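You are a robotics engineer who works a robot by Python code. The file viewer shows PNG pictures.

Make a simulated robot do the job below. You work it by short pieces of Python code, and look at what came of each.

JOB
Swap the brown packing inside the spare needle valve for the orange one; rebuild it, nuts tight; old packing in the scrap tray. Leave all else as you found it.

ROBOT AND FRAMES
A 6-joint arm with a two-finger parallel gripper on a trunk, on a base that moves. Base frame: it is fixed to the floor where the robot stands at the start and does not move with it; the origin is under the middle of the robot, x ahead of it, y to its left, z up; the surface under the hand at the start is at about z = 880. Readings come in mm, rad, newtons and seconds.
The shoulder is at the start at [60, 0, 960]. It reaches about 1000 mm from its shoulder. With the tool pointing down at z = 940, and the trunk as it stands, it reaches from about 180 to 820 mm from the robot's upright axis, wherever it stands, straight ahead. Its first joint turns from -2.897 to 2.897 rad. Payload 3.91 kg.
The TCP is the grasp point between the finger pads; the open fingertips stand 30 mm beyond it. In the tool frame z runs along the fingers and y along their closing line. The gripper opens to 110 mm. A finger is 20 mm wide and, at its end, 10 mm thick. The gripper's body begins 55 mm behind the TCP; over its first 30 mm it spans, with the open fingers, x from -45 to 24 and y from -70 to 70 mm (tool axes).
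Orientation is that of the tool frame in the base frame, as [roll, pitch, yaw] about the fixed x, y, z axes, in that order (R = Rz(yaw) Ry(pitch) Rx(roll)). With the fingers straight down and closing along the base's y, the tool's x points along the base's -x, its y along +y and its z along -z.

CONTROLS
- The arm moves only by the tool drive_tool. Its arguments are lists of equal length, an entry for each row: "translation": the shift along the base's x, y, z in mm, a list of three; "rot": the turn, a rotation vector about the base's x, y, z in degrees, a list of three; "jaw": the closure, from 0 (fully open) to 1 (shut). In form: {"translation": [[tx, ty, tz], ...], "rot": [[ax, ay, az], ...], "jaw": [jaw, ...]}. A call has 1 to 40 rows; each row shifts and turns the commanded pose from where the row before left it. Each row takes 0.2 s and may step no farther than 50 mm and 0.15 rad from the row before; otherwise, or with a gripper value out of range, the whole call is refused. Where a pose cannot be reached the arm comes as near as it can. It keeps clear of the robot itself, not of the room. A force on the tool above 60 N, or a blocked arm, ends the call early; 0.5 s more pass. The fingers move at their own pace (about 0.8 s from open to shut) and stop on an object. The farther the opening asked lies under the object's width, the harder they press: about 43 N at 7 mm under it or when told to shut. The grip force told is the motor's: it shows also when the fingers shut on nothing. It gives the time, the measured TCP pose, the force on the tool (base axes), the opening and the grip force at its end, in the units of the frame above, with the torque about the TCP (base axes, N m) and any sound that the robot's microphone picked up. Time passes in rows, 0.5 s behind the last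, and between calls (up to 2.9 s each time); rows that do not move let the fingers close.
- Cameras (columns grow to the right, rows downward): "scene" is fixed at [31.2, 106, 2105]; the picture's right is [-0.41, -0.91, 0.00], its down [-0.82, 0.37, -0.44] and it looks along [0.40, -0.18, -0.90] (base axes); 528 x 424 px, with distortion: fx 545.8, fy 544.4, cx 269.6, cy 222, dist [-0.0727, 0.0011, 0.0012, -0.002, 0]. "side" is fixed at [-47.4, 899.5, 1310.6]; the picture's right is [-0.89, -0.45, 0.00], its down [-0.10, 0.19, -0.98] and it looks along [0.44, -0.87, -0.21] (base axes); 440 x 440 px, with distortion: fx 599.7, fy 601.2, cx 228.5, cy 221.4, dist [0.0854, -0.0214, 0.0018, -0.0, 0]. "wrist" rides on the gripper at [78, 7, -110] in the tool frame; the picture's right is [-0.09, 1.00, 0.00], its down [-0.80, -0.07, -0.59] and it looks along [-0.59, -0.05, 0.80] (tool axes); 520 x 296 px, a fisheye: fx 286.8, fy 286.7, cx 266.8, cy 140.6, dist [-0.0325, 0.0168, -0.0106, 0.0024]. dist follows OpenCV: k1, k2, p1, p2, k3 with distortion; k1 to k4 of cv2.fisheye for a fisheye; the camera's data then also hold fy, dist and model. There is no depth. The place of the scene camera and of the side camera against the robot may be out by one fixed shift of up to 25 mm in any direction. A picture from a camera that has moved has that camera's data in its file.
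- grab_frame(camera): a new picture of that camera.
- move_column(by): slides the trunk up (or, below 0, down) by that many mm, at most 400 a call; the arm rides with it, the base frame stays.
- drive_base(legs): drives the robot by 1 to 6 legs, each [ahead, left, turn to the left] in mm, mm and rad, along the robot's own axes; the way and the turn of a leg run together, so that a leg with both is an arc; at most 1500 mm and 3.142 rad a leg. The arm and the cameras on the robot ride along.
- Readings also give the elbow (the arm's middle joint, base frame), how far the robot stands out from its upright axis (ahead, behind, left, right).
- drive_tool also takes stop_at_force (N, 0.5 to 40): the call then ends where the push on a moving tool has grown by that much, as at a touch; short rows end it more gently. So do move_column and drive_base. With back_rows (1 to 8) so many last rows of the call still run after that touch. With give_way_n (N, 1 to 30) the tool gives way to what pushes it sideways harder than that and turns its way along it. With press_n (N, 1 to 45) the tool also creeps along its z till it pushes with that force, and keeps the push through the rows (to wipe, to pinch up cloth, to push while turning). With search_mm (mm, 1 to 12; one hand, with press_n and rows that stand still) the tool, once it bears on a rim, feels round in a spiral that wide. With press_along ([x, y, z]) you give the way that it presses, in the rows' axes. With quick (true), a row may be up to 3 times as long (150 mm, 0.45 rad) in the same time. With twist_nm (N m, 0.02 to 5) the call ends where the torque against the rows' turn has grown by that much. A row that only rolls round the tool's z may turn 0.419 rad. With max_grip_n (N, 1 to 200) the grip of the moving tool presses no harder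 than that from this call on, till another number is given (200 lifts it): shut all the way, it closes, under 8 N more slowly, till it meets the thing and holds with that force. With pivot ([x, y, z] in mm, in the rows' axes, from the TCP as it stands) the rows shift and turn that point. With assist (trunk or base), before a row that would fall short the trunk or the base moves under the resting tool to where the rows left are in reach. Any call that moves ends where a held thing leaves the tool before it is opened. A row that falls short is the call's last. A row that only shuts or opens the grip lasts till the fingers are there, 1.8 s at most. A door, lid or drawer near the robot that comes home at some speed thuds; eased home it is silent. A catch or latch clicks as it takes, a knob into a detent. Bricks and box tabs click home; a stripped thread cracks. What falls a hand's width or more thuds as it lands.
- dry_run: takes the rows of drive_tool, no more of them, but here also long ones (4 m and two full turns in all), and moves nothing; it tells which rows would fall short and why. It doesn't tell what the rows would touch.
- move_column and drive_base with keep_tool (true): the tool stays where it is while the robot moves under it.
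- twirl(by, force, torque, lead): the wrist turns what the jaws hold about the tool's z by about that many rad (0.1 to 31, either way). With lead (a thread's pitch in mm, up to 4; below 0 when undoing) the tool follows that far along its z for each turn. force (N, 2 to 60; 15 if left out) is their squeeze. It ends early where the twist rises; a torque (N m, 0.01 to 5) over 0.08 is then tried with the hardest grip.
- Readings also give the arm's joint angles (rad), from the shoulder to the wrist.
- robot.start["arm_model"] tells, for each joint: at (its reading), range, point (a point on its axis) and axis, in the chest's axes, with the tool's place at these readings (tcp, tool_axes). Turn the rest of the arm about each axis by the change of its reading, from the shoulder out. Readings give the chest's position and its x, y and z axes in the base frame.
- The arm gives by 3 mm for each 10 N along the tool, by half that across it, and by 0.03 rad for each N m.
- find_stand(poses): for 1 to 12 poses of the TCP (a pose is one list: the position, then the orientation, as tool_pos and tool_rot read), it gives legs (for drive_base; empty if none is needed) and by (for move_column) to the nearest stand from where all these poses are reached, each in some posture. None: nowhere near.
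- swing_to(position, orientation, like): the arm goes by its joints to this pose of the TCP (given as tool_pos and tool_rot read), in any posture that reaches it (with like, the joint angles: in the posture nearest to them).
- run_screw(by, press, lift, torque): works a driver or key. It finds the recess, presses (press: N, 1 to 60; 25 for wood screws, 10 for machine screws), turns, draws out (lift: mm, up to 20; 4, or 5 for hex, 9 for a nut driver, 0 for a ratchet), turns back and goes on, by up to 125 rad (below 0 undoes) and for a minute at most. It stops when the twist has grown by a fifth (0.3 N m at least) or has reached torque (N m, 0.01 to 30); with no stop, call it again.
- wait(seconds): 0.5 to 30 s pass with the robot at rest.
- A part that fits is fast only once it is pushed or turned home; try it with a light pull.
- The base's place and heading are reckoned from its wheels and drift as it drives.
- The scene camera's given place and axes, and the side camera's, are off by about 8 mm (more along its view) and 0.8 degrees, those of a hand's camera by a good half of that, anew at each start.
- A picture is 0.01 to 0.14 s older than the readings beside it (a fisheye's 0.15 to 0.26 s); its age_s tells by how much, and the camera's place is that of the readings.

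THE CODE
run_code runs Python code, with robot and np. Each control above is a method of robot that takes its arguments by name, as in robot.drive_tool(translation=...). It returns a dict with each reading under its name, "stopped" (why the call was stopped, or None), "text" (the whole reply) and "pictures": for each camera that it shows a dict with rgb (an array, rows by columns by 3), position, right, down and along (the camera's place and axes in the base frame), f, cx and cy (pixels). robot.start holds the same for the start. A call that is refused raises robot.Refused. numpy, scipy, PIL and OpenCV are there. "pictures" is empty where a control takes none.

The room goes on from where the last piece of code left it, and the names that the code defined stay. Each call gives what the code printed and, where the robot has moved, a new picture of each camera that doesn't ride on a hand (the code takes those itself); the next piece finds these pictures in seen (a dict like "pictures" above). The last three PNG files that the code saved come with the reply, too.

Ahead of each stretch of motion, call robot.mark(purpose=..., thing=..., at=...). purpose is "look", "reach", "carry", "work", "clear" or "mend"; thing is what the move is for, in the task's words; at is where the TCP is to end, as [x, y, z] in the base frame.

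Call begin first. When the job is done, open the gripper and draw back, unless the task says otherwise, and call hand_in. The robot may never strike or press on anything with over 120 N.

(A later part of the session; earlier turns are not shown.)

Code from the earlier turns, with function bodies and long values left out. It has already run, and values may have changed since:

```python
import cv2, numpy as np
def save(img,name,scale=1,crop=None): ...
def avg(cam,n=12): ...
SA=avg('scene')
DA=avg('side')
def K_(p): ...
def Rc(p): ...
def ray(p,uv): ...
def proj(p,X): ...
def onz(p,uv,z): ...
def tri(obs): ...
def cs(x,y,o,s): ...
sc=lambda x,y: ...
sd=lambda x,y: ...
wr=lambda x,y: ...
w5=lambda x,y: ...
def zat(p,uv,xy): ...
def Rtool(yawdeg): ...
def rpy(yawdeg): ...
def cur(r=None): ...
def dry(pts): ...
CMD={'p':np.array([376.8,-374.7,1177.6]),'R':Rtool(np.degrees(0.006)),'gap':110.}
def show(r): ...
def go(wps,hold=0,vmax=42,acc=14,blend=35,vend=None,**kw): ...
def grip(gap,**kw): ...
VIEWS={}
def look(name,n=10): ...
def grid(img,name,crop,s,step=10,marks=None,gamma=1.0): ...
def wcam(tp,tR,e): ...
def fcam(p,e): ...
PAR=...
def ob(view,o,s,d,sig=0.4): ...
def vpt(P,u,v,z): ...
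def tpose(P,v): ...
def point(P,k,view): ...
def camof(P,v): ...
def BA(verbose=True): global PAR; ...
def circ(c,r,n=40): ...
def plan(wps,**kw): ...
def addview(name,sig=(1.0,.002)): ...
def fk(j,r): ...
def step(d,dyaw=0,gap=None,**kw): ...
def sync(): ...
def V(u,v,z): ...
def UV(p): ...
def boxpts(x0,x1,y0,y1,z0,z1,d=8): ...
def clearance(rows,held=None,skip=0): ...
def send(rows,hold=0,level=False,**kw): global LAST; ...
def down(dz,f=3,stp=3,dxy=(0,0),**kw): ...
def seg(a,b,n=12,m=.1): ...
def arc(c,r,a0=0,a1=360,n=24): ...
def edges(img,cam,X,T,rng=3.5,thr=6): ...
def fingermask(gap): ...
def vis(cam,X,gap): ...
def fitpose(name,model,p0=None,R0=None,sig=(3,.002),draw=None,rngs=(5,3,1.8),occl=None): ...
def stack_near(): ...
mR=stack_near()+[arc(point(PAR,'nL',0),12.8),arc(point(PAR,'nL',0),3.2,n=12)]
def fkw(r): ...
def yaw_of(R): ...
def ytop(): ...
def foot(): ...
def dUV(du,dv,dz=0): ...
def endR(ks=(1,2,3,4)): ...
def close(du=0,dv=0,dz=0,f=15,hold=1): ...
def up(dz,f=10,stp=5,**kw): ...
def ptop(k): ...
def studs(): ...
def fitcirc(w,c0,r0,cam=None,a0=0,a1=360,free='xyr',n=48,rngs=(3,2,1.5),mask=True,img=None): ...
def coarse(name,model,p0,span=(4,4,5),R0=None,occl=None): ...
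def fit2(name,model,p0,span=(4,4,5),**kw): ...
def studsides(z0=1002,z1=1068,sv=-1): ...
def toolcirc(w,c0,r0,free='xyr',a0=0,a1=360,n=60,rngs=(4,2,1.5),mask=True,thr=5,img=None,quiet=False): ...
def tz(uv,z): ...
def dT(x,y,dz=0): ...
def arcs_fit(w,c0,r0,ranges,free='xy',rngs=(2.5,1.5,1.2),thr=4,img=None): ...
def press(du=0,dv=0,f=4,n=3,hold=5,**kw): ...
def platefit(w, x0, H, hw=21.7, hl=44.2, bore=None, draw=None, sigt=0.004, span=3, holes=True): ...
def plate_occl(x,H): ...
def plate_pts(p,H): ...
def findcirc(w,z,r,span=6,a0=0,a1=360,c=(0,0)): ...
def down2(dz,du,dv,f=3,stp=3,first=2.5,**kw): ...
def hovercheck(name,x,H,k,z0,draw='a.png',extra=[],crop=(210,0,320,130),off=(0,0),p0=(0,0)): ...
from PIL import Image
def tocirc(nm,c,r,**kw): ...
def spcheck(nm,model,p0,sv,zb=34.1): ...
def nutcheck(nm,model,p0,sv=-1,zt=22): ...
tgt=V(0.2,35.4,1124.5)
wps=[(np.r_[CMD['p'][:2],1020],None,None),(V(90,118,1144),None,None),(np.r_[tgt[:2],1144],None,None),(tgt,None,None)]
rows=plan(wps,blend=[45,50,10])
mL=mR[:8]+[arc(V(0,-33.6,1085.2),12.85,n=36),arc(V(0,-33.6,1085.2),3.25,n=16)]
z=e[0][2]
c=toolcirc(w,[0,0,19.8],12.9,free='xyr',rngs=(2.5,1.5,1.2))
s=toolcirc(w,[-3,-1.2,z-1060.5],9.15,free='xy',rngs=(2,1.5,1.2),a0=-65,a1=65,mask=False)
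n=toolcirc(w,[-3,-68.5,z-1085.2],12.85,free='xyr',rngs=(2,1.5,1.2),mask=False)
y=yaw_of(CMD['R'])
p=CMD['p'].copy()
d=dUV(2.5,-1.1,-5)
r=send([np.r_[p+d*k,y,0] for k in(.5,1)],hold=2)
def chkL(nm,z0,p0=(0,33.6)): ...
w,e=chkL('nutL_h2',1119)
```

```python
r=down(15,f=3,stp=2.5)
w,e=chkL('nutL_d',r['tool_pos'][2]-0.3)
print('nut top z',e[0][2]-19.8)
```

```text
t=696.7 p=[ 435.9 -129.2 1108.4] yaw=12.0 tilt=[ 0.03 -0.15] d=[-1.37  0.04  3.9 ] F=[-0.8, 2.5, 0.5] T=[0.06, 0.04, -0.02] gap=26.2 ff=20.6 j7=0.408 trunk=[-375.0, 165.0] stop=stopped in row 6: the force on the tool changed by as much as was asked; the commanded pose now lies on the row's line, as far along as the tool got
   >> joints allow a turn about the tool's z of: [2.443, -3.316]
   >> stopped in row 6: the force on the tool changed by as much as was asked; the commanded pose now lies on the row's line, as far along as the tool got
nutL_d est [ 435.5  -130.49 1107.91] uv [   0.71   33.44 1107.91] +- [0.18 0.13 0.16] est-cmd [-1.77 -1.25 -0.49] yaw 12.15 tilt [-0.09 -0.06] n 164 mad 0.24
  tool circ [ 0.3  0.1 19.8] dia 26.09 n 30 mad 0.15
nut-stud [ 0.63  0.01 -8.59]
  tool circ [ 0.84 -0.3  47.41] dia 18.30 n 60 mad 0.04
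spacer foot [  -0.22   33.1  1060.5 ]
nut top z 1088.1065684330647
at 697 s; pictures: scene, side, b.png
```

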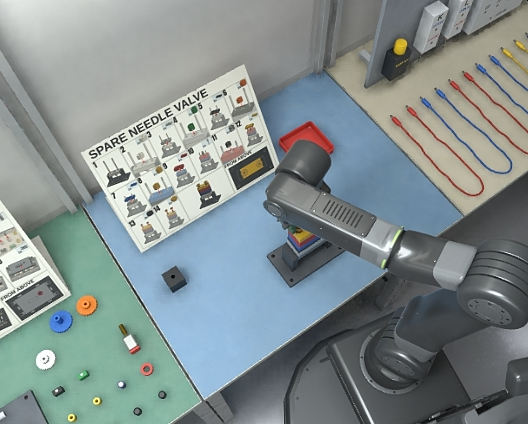

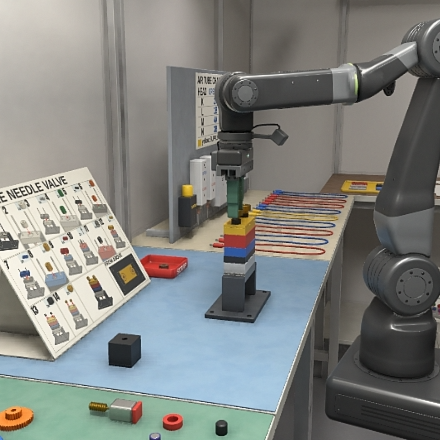

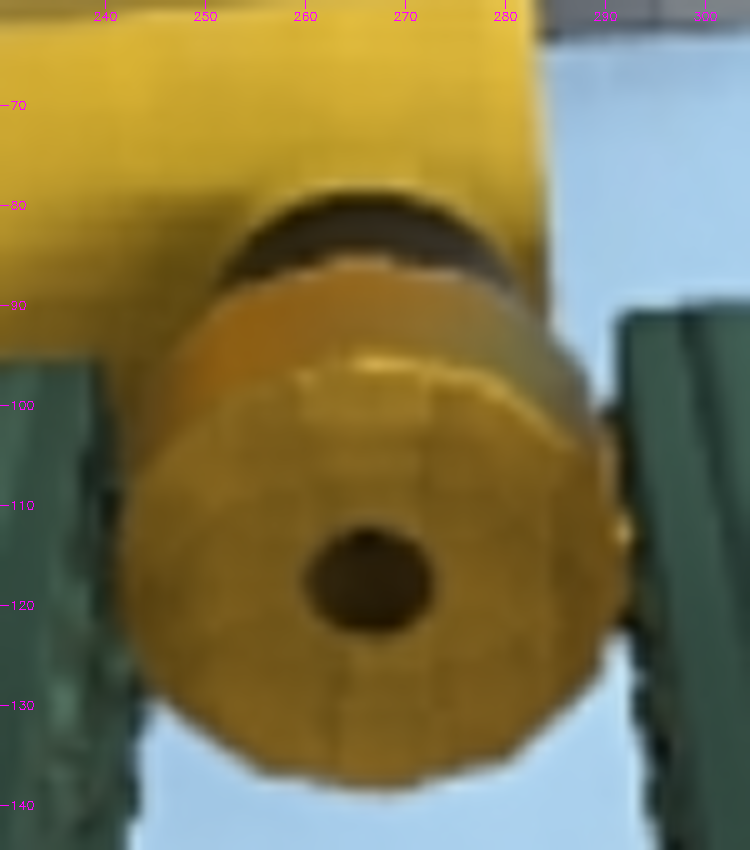

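```python
robot.mark(purpose='work',thing='nut',at=[float(a) for a in V(0,33.6,1104)])
r=robot.twirl(by=31,force=15,torque=0.6,lead=1.0); LAST=r; print(r['text']); sync(); CMD['gap']=r['finger_gap']
w=look('nutL_t1',8); grid(w['f32'],'a.png',(190,30,350,200),6); print(yaw_of(CMD['R']))
```

```text
t: 756.8
tool_pos: [435.1, -129.4, 1104.4]
tool_rot: [-3.126, 0.003, 1.231]
contact_force: [-0.4, -0.1, -1.1]
mean force: [0.03, -0.16, 0.31]
torque: [0.0, -0.02, 0.02]
finger_gap: 41.6
finger_force: 0.0
joint angles: [-0.609, 0.042, 0.0, 1.616, 0.01, 1.496, 2.524]
elbow: [111.6, -281.1, 1391.6]
trunk travel left (down, up): [-375.0, 165.0]
robot x, y, heading: [78.9, -263.1, 0.01]
stands out: [421.0, 280.0, 280.0, 280.0]
chest position: [79.2, -263.1, 960.7]
chest axes: [[1.0, 0.0059, -0.0001], [-0.0059, 1.0, -0.0003], [0.0001, 0.0003, 1.0]]
fingers rolled: 17.802
strokes: 7
-109.46889541939566
at 757 s; pictures: scene, side, a.png
```

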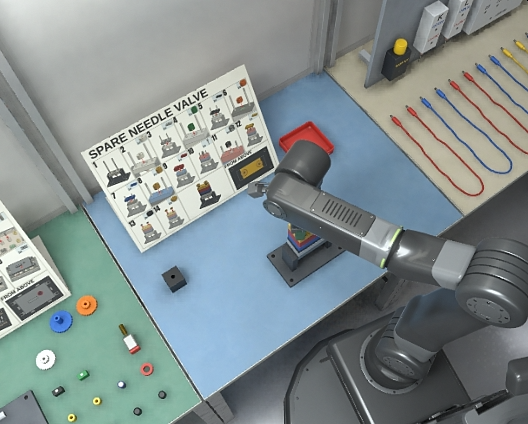

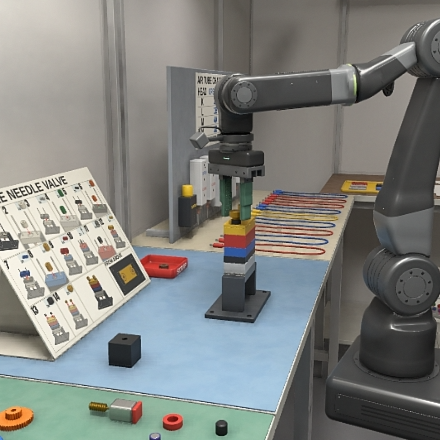

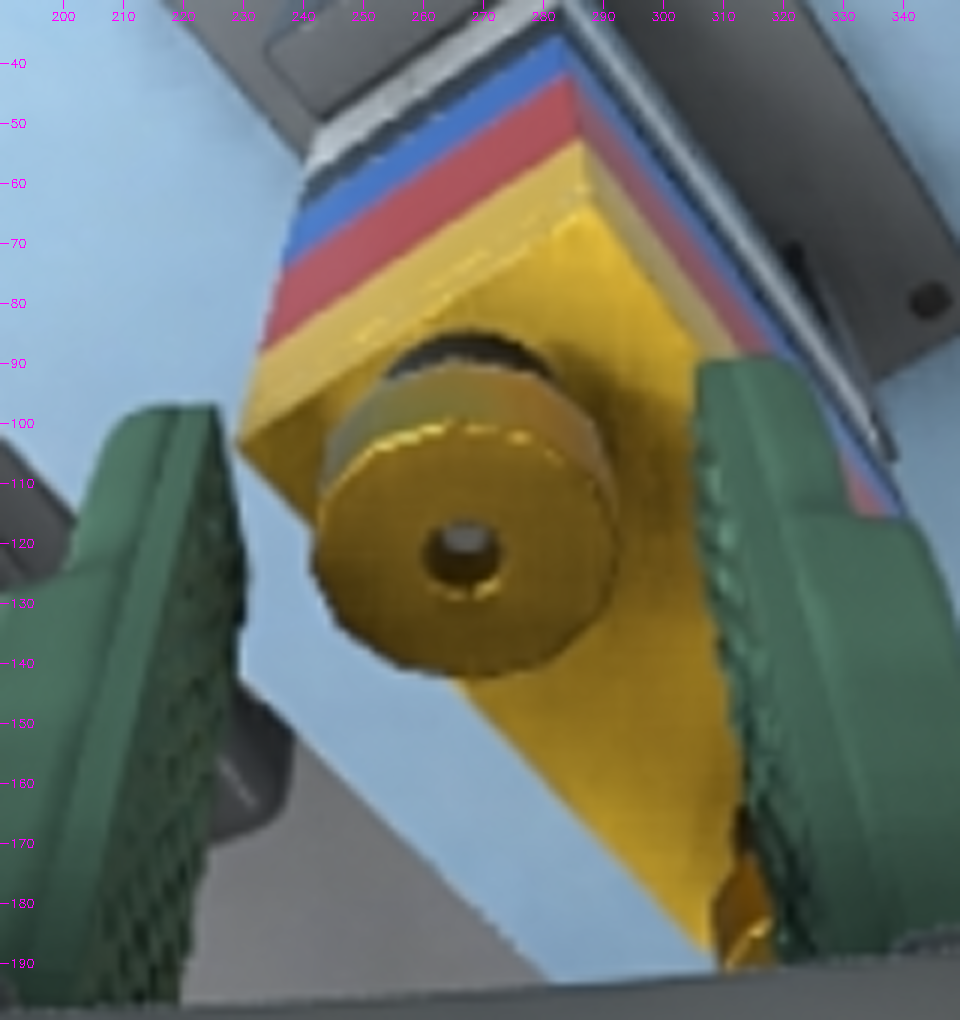

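```python
r=robot.twirl(by=18,force=15,torque=0.6,lead=1.0); LAST=r; print(r['text']); sync(); CMD['gap']=r['finger_gap']
w=look('nutL_t2',20); grid(w['f32'],'a.png',(130,10,350,200),5); print(yaw_of(CMD['R']))
```

```text
t: 811.1
tool_pos: [435.1, -129.4, 1103.2]
tool_rot: [-3.139, -0.004, 1.713]
contact_force: [0.2, 0.7, 0.7]
mean force: [-0.22, -0.04, 0.08]
torque: [-0.01, 0.0, -0.01]
finger_gap: 41.5
finger_force: 0.0
joint angles: [-0.616, 0.037, 0.0, 1.625, 0.005, 1.482, 2.051]
elbow: [111.8, -282.2, 1391.3]
trunk travel left (down, up): [-375.0, 165.0]
robot x, y, heading: [78.9, -263.1, 0.01]
stands out: [417.0, 280.0, 280.0, 280.0]
chest position: [79.2, -263.1, 960.7]
chest axes: [[1.0, 0.0059, -0.0001], [-0.0059, 1.0, -0.0003], [0.0001, 0.0003, 1.0]]
fingers rolled: 7.959
strokes: 6
stopped: it turns too hard, or the strokes slip, at about 0.35 N m
-81.85232969408999
at 811 s; pictures: scene, side, a.png
```

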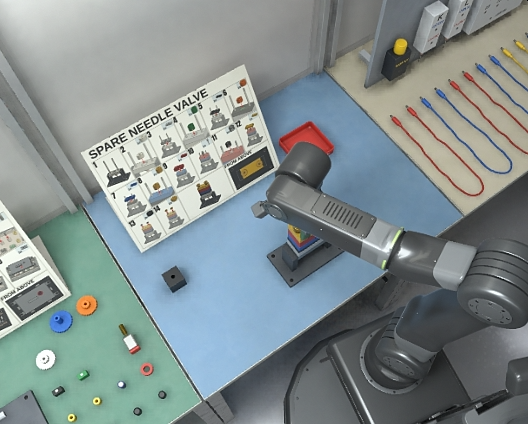

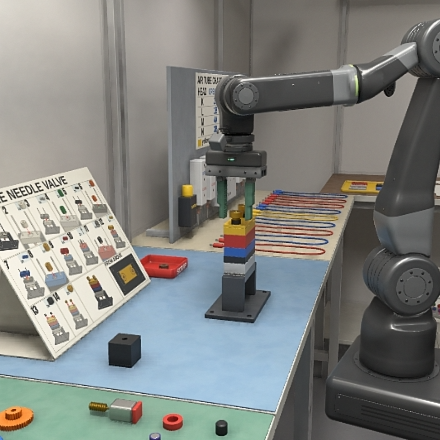

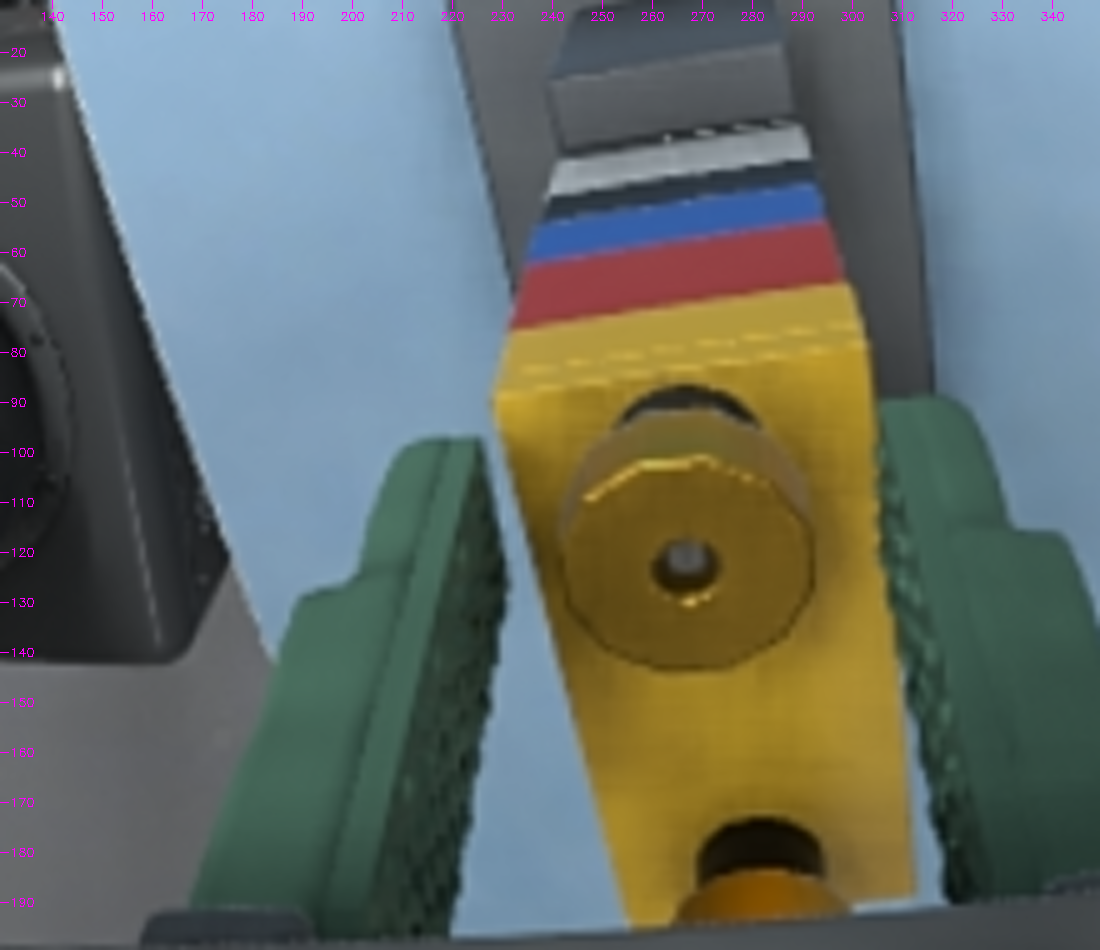

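```python
w=VIEWS['nutL_t2']
d=PAR['dim'];zz=PAR['z']
mE=[seg(V(-d[1],d[2],zz[k]),V(d[1],d[2],zz[k]),12) for k in(1,2,3,4)]+[seg(V(su*d[1],d[2],zz[1]),V(su*d[1],d[2],zz[5]),14) for su in(1,-1)]+ptop(1)[:2]+[arc(V(0,-33.6,1060.5),9.15,n=24)]
e=fit2('nutL_t2',mE,V(0,33.6,1102.5),span=(3,3,3),draw=('a.png',(200,20,340,200),6)); z=e[0][2]
c=toolcirc(w,findcirc(w,z-1085.2,12.8,span=3),12.8,free='xyr',rngs=(2,1.5,1.2)); print('nut centre',UV(e[0]+e[1].apply(c[:3])))
s=toolcirc(w,[c[0],c[1],z-1060.5],9.15,free='xy',rngs=(2,1.5,1.2),a0=-45,a1=45,mask=False); print('spacer foot',UV(e[0]+e[1].apply(s[:3])))
ims=[grid(VIEWS[n]['f32'],None,(232,65,302,150),7) for n in('nutL_t2','atL3','nutR_t2')]
Image.fromarray(np.hstack(ims)).save('b.png')
```

```text
nutL_t2 est [ 433.54 -128.93 1103.14] uv [  -0.89   35.36 1103.14] +- [0.27 0.25 0.41] est-cmd [-1.56  0.47 -0.06] yaw -81.85 tilt [0.58 0.26] n 91 mad 0.21
  tool circ [-2.68 -0.11 17.94] dia 25.42 n 53 mad 0.32
nut centre [  -0.97   32.74 1085.19]
  tool circ [-2.01 -0.08 42.64] dia 18.30 n 60 mad 0.05
spacer foot [  -0.64   33.46 1060.5 ]
at 811 s; pictures: a.png, b.png
```

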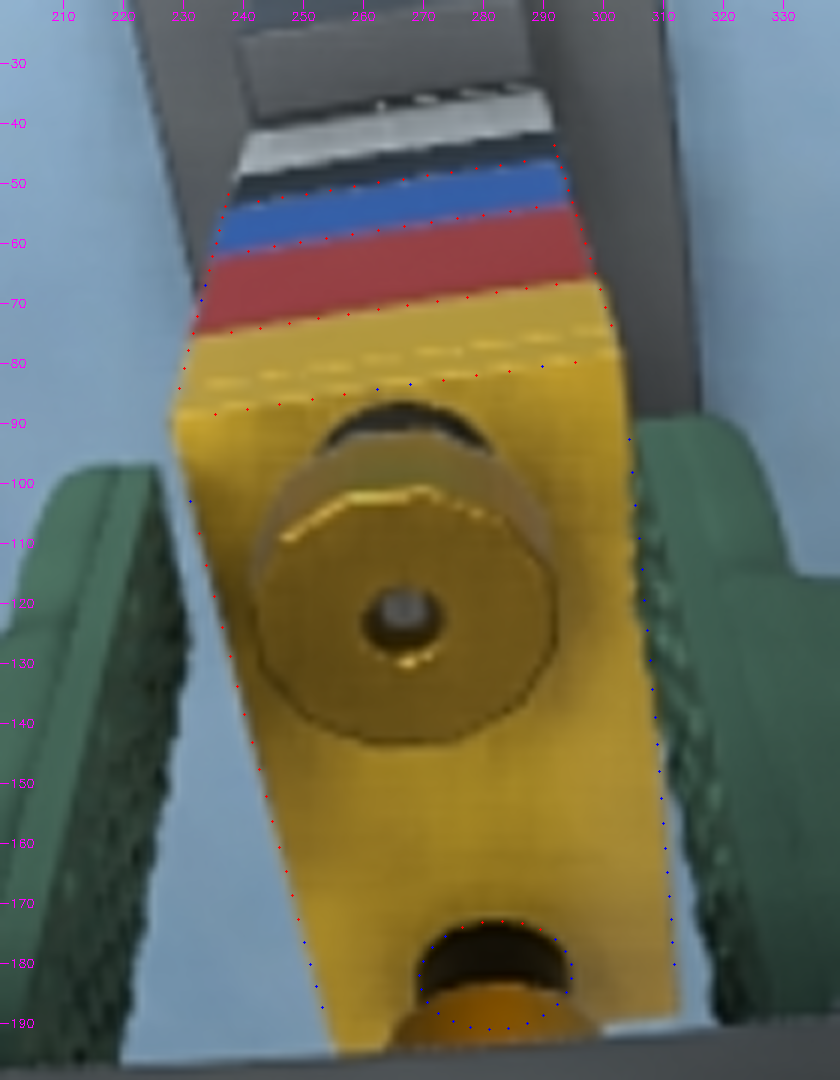

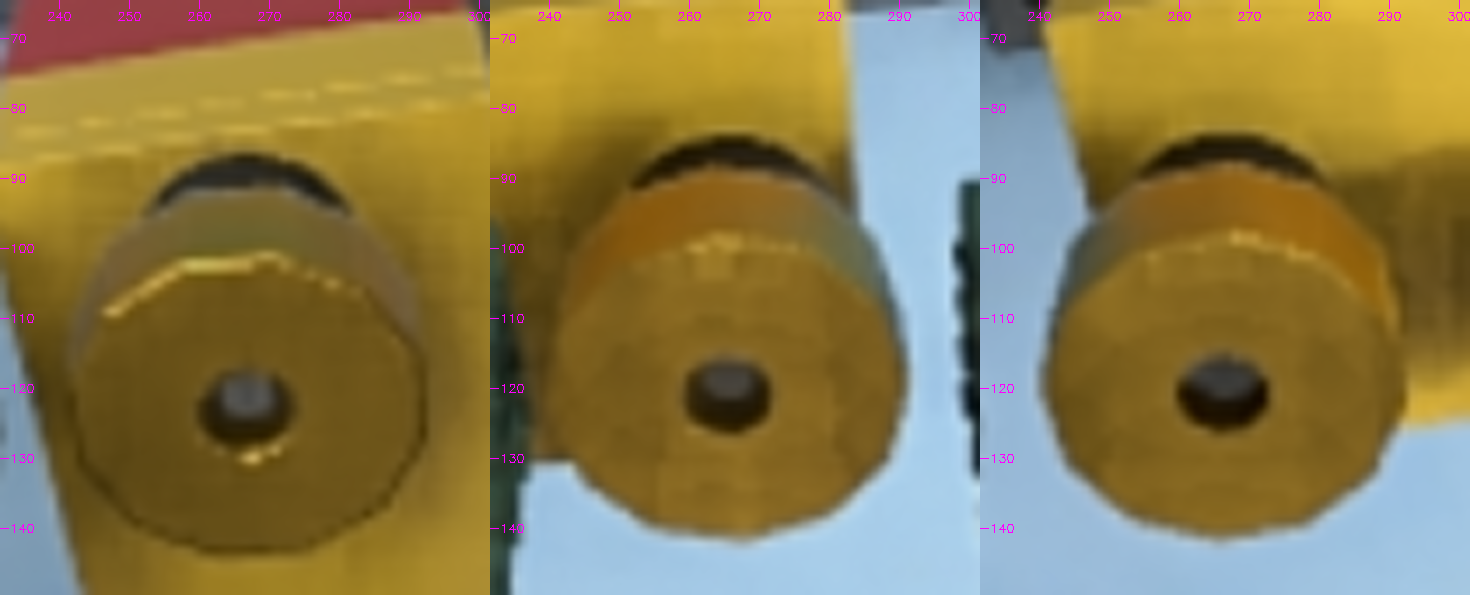

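```python
CMD['gap']=41.5
end=V(-45,135,1215)
robot.mark(purpose='clear',thing='nut',at=[float(a) for a in end])
wps=[(np.r_[CMD['p'][:2],1160],None,None),(end,None,80)]
rows=plan(wps,blend=[25]); clearance(rows)
print(np.round(np.c_[UV(rows[:,:3]),rows[:,3:]],0))
r=go(wps,blend=[25],hold=1)
S2=avg('scene',12); D2=avg('side',12); W2=avg('wrist',6)
def im(x): return x['f32'] if isinstance(x,dict) else x
a=np.hstack([grid(im(SA),None,(140,100,370,360),3,step=50),grid(S2['f32'],None,(140,100,370,360),3,step=50)]); Image.fromarray(a).save('a.png')
b=np.hstack([grid(im(DA),None,(195,195,285,330),7,step=20),grid(D2['f32'],None,(195,195,285,330),7,step=20)]); Image.fromarray(b).save('b.png')
Image.fromarray(W2['rgb']).resize((1040,592),Image.LANCZOS).save('w.png')
```

```text
clr ('fing', 'valve') [0, 25, 53, 72, 95, 112, 117]
[[   1.   35. 1113.  -82.   42.]
 [   1.   35. 1137.  -82.   80.]
 [  -7.   50. 1168.  -82.   80.]
 [ -22.   84. 1187.  -82.   80.]
 [ -35.  112. 1203.  -82.   80.]
 [ -42.  129. 1212.  -82.   80.]
 [ -45.  135. 1215.  -82.   80.]]
rows 7
t=812.9 p=[ 368.5  -40.3 1214.9] yaw=-82.0 tilt=[-0.16  0.09] d=[-1.49  0.12 -0.1 ] F=[-0.4, -0.4, -0.1] T=[-0.04, 0.0, -0.01] gap=80.2 ff=0.1 j7=2.4 trunk=[-375.0, 165.0] stop=None
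   >> joints allow a turn about the tool's z of: [0.524, -5.411]
at 813 s; pictures: scene, side, a.png, b.png, w.png
```

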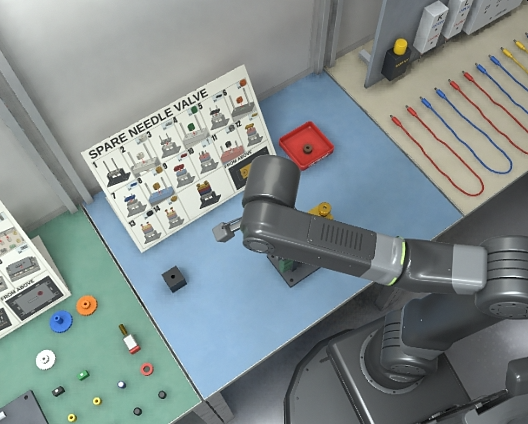

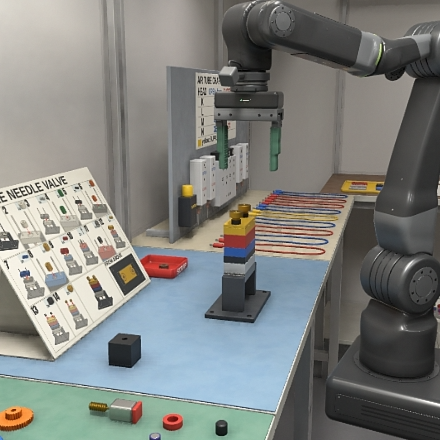

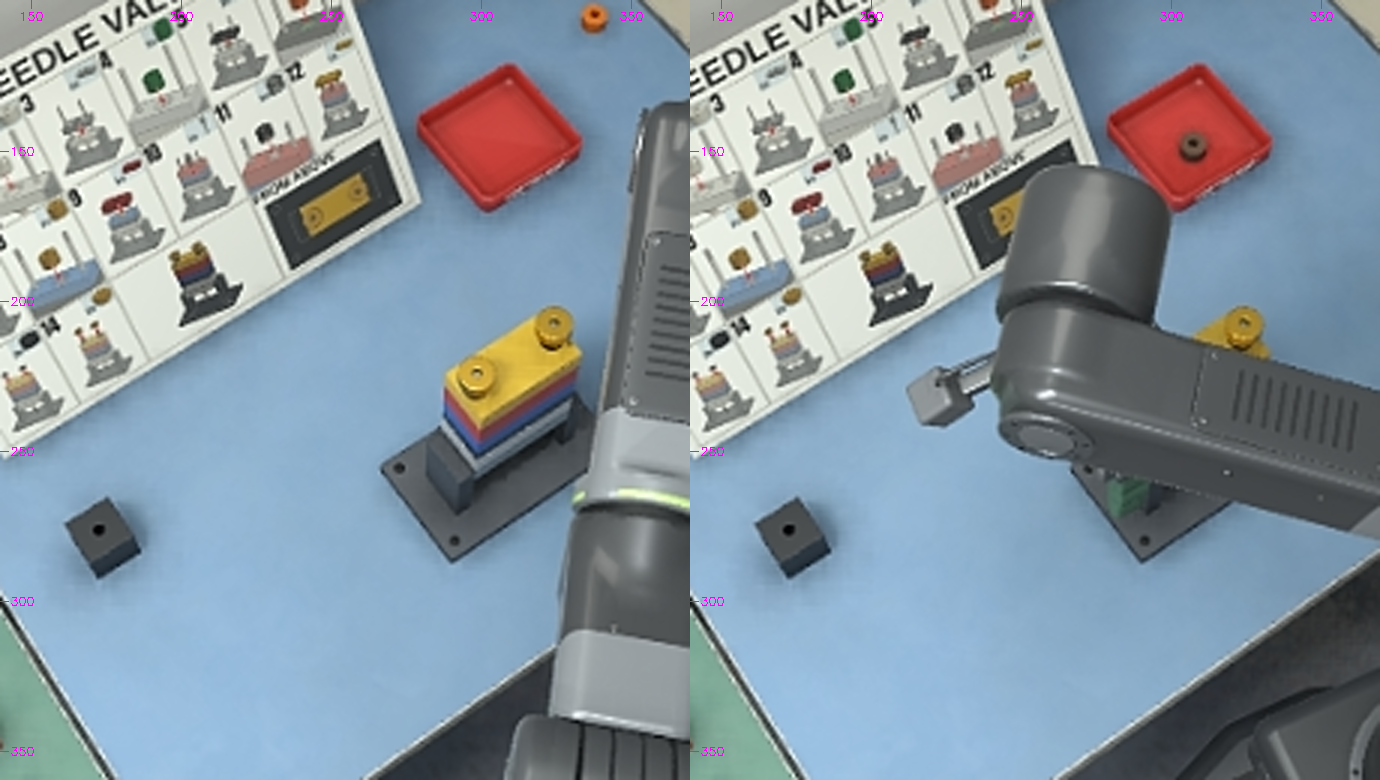

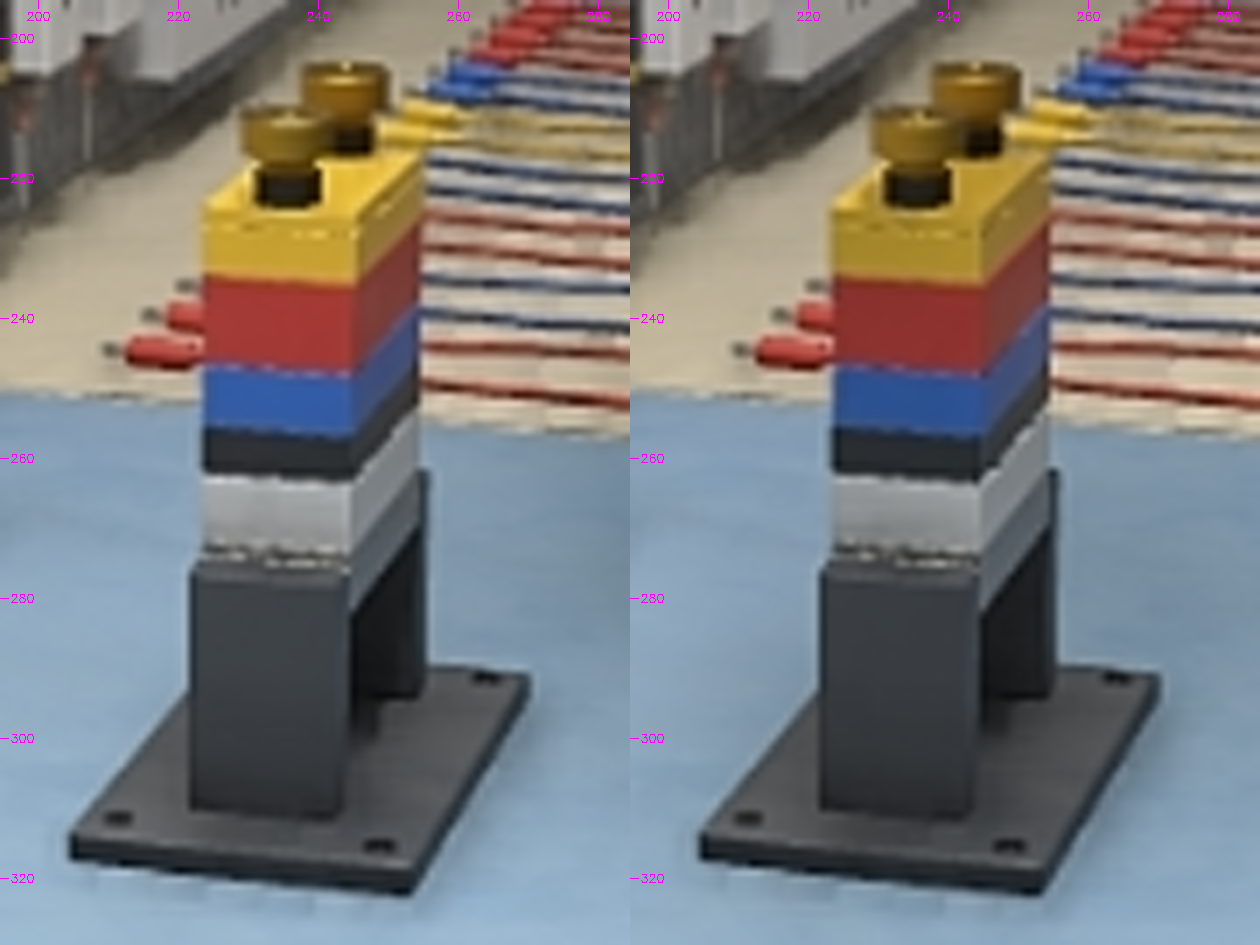

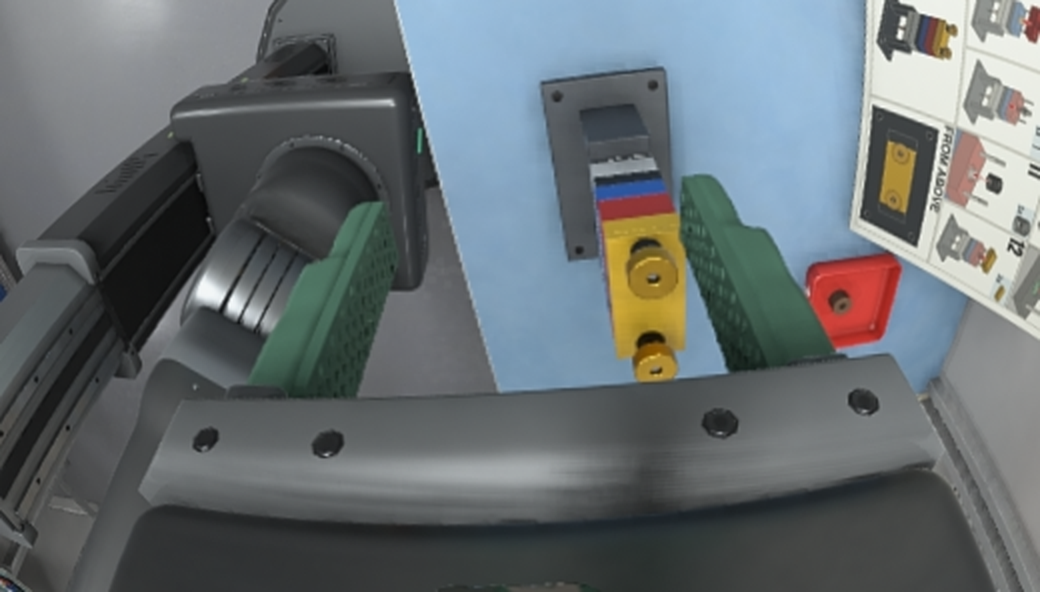

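```python
def dif(A,B):
    A=im(A).astype(np.float32);B=im(B).astype(np.float32); g=np.median((A+5)/(B+5),axis=(0,1)); d=np.abs(A-B*g).max(2)
    return np.hstack([A,B,np.repeat(np.clip(d*4,0,255)[...,None],3,2)]).clip(0,255).astype(np.uint8)
Image.fromarray(dif(SA,S2)).save('a.png'); Image.fromarray(dif(DA,D2)).save('b.png')
```

```text
at 813 s; pictures: a.png, b.png
```

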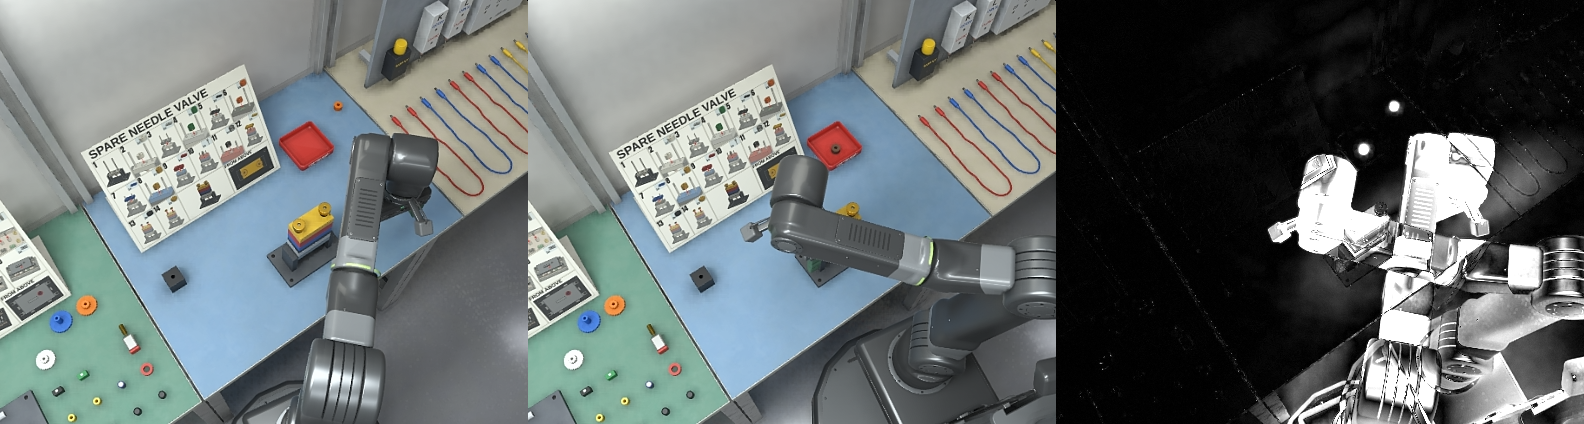

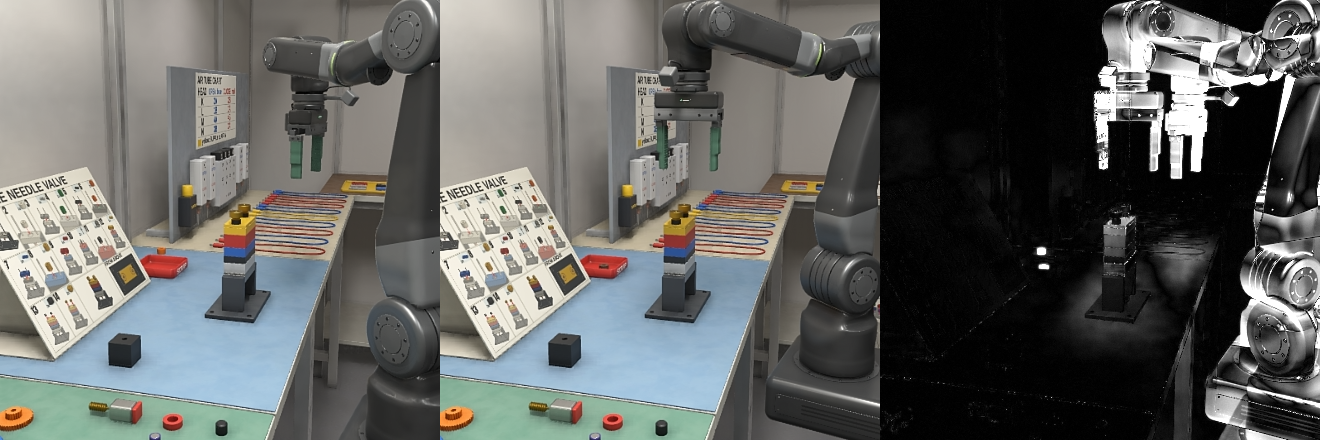

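Request:
hand_in()

```text
Handed in.
```

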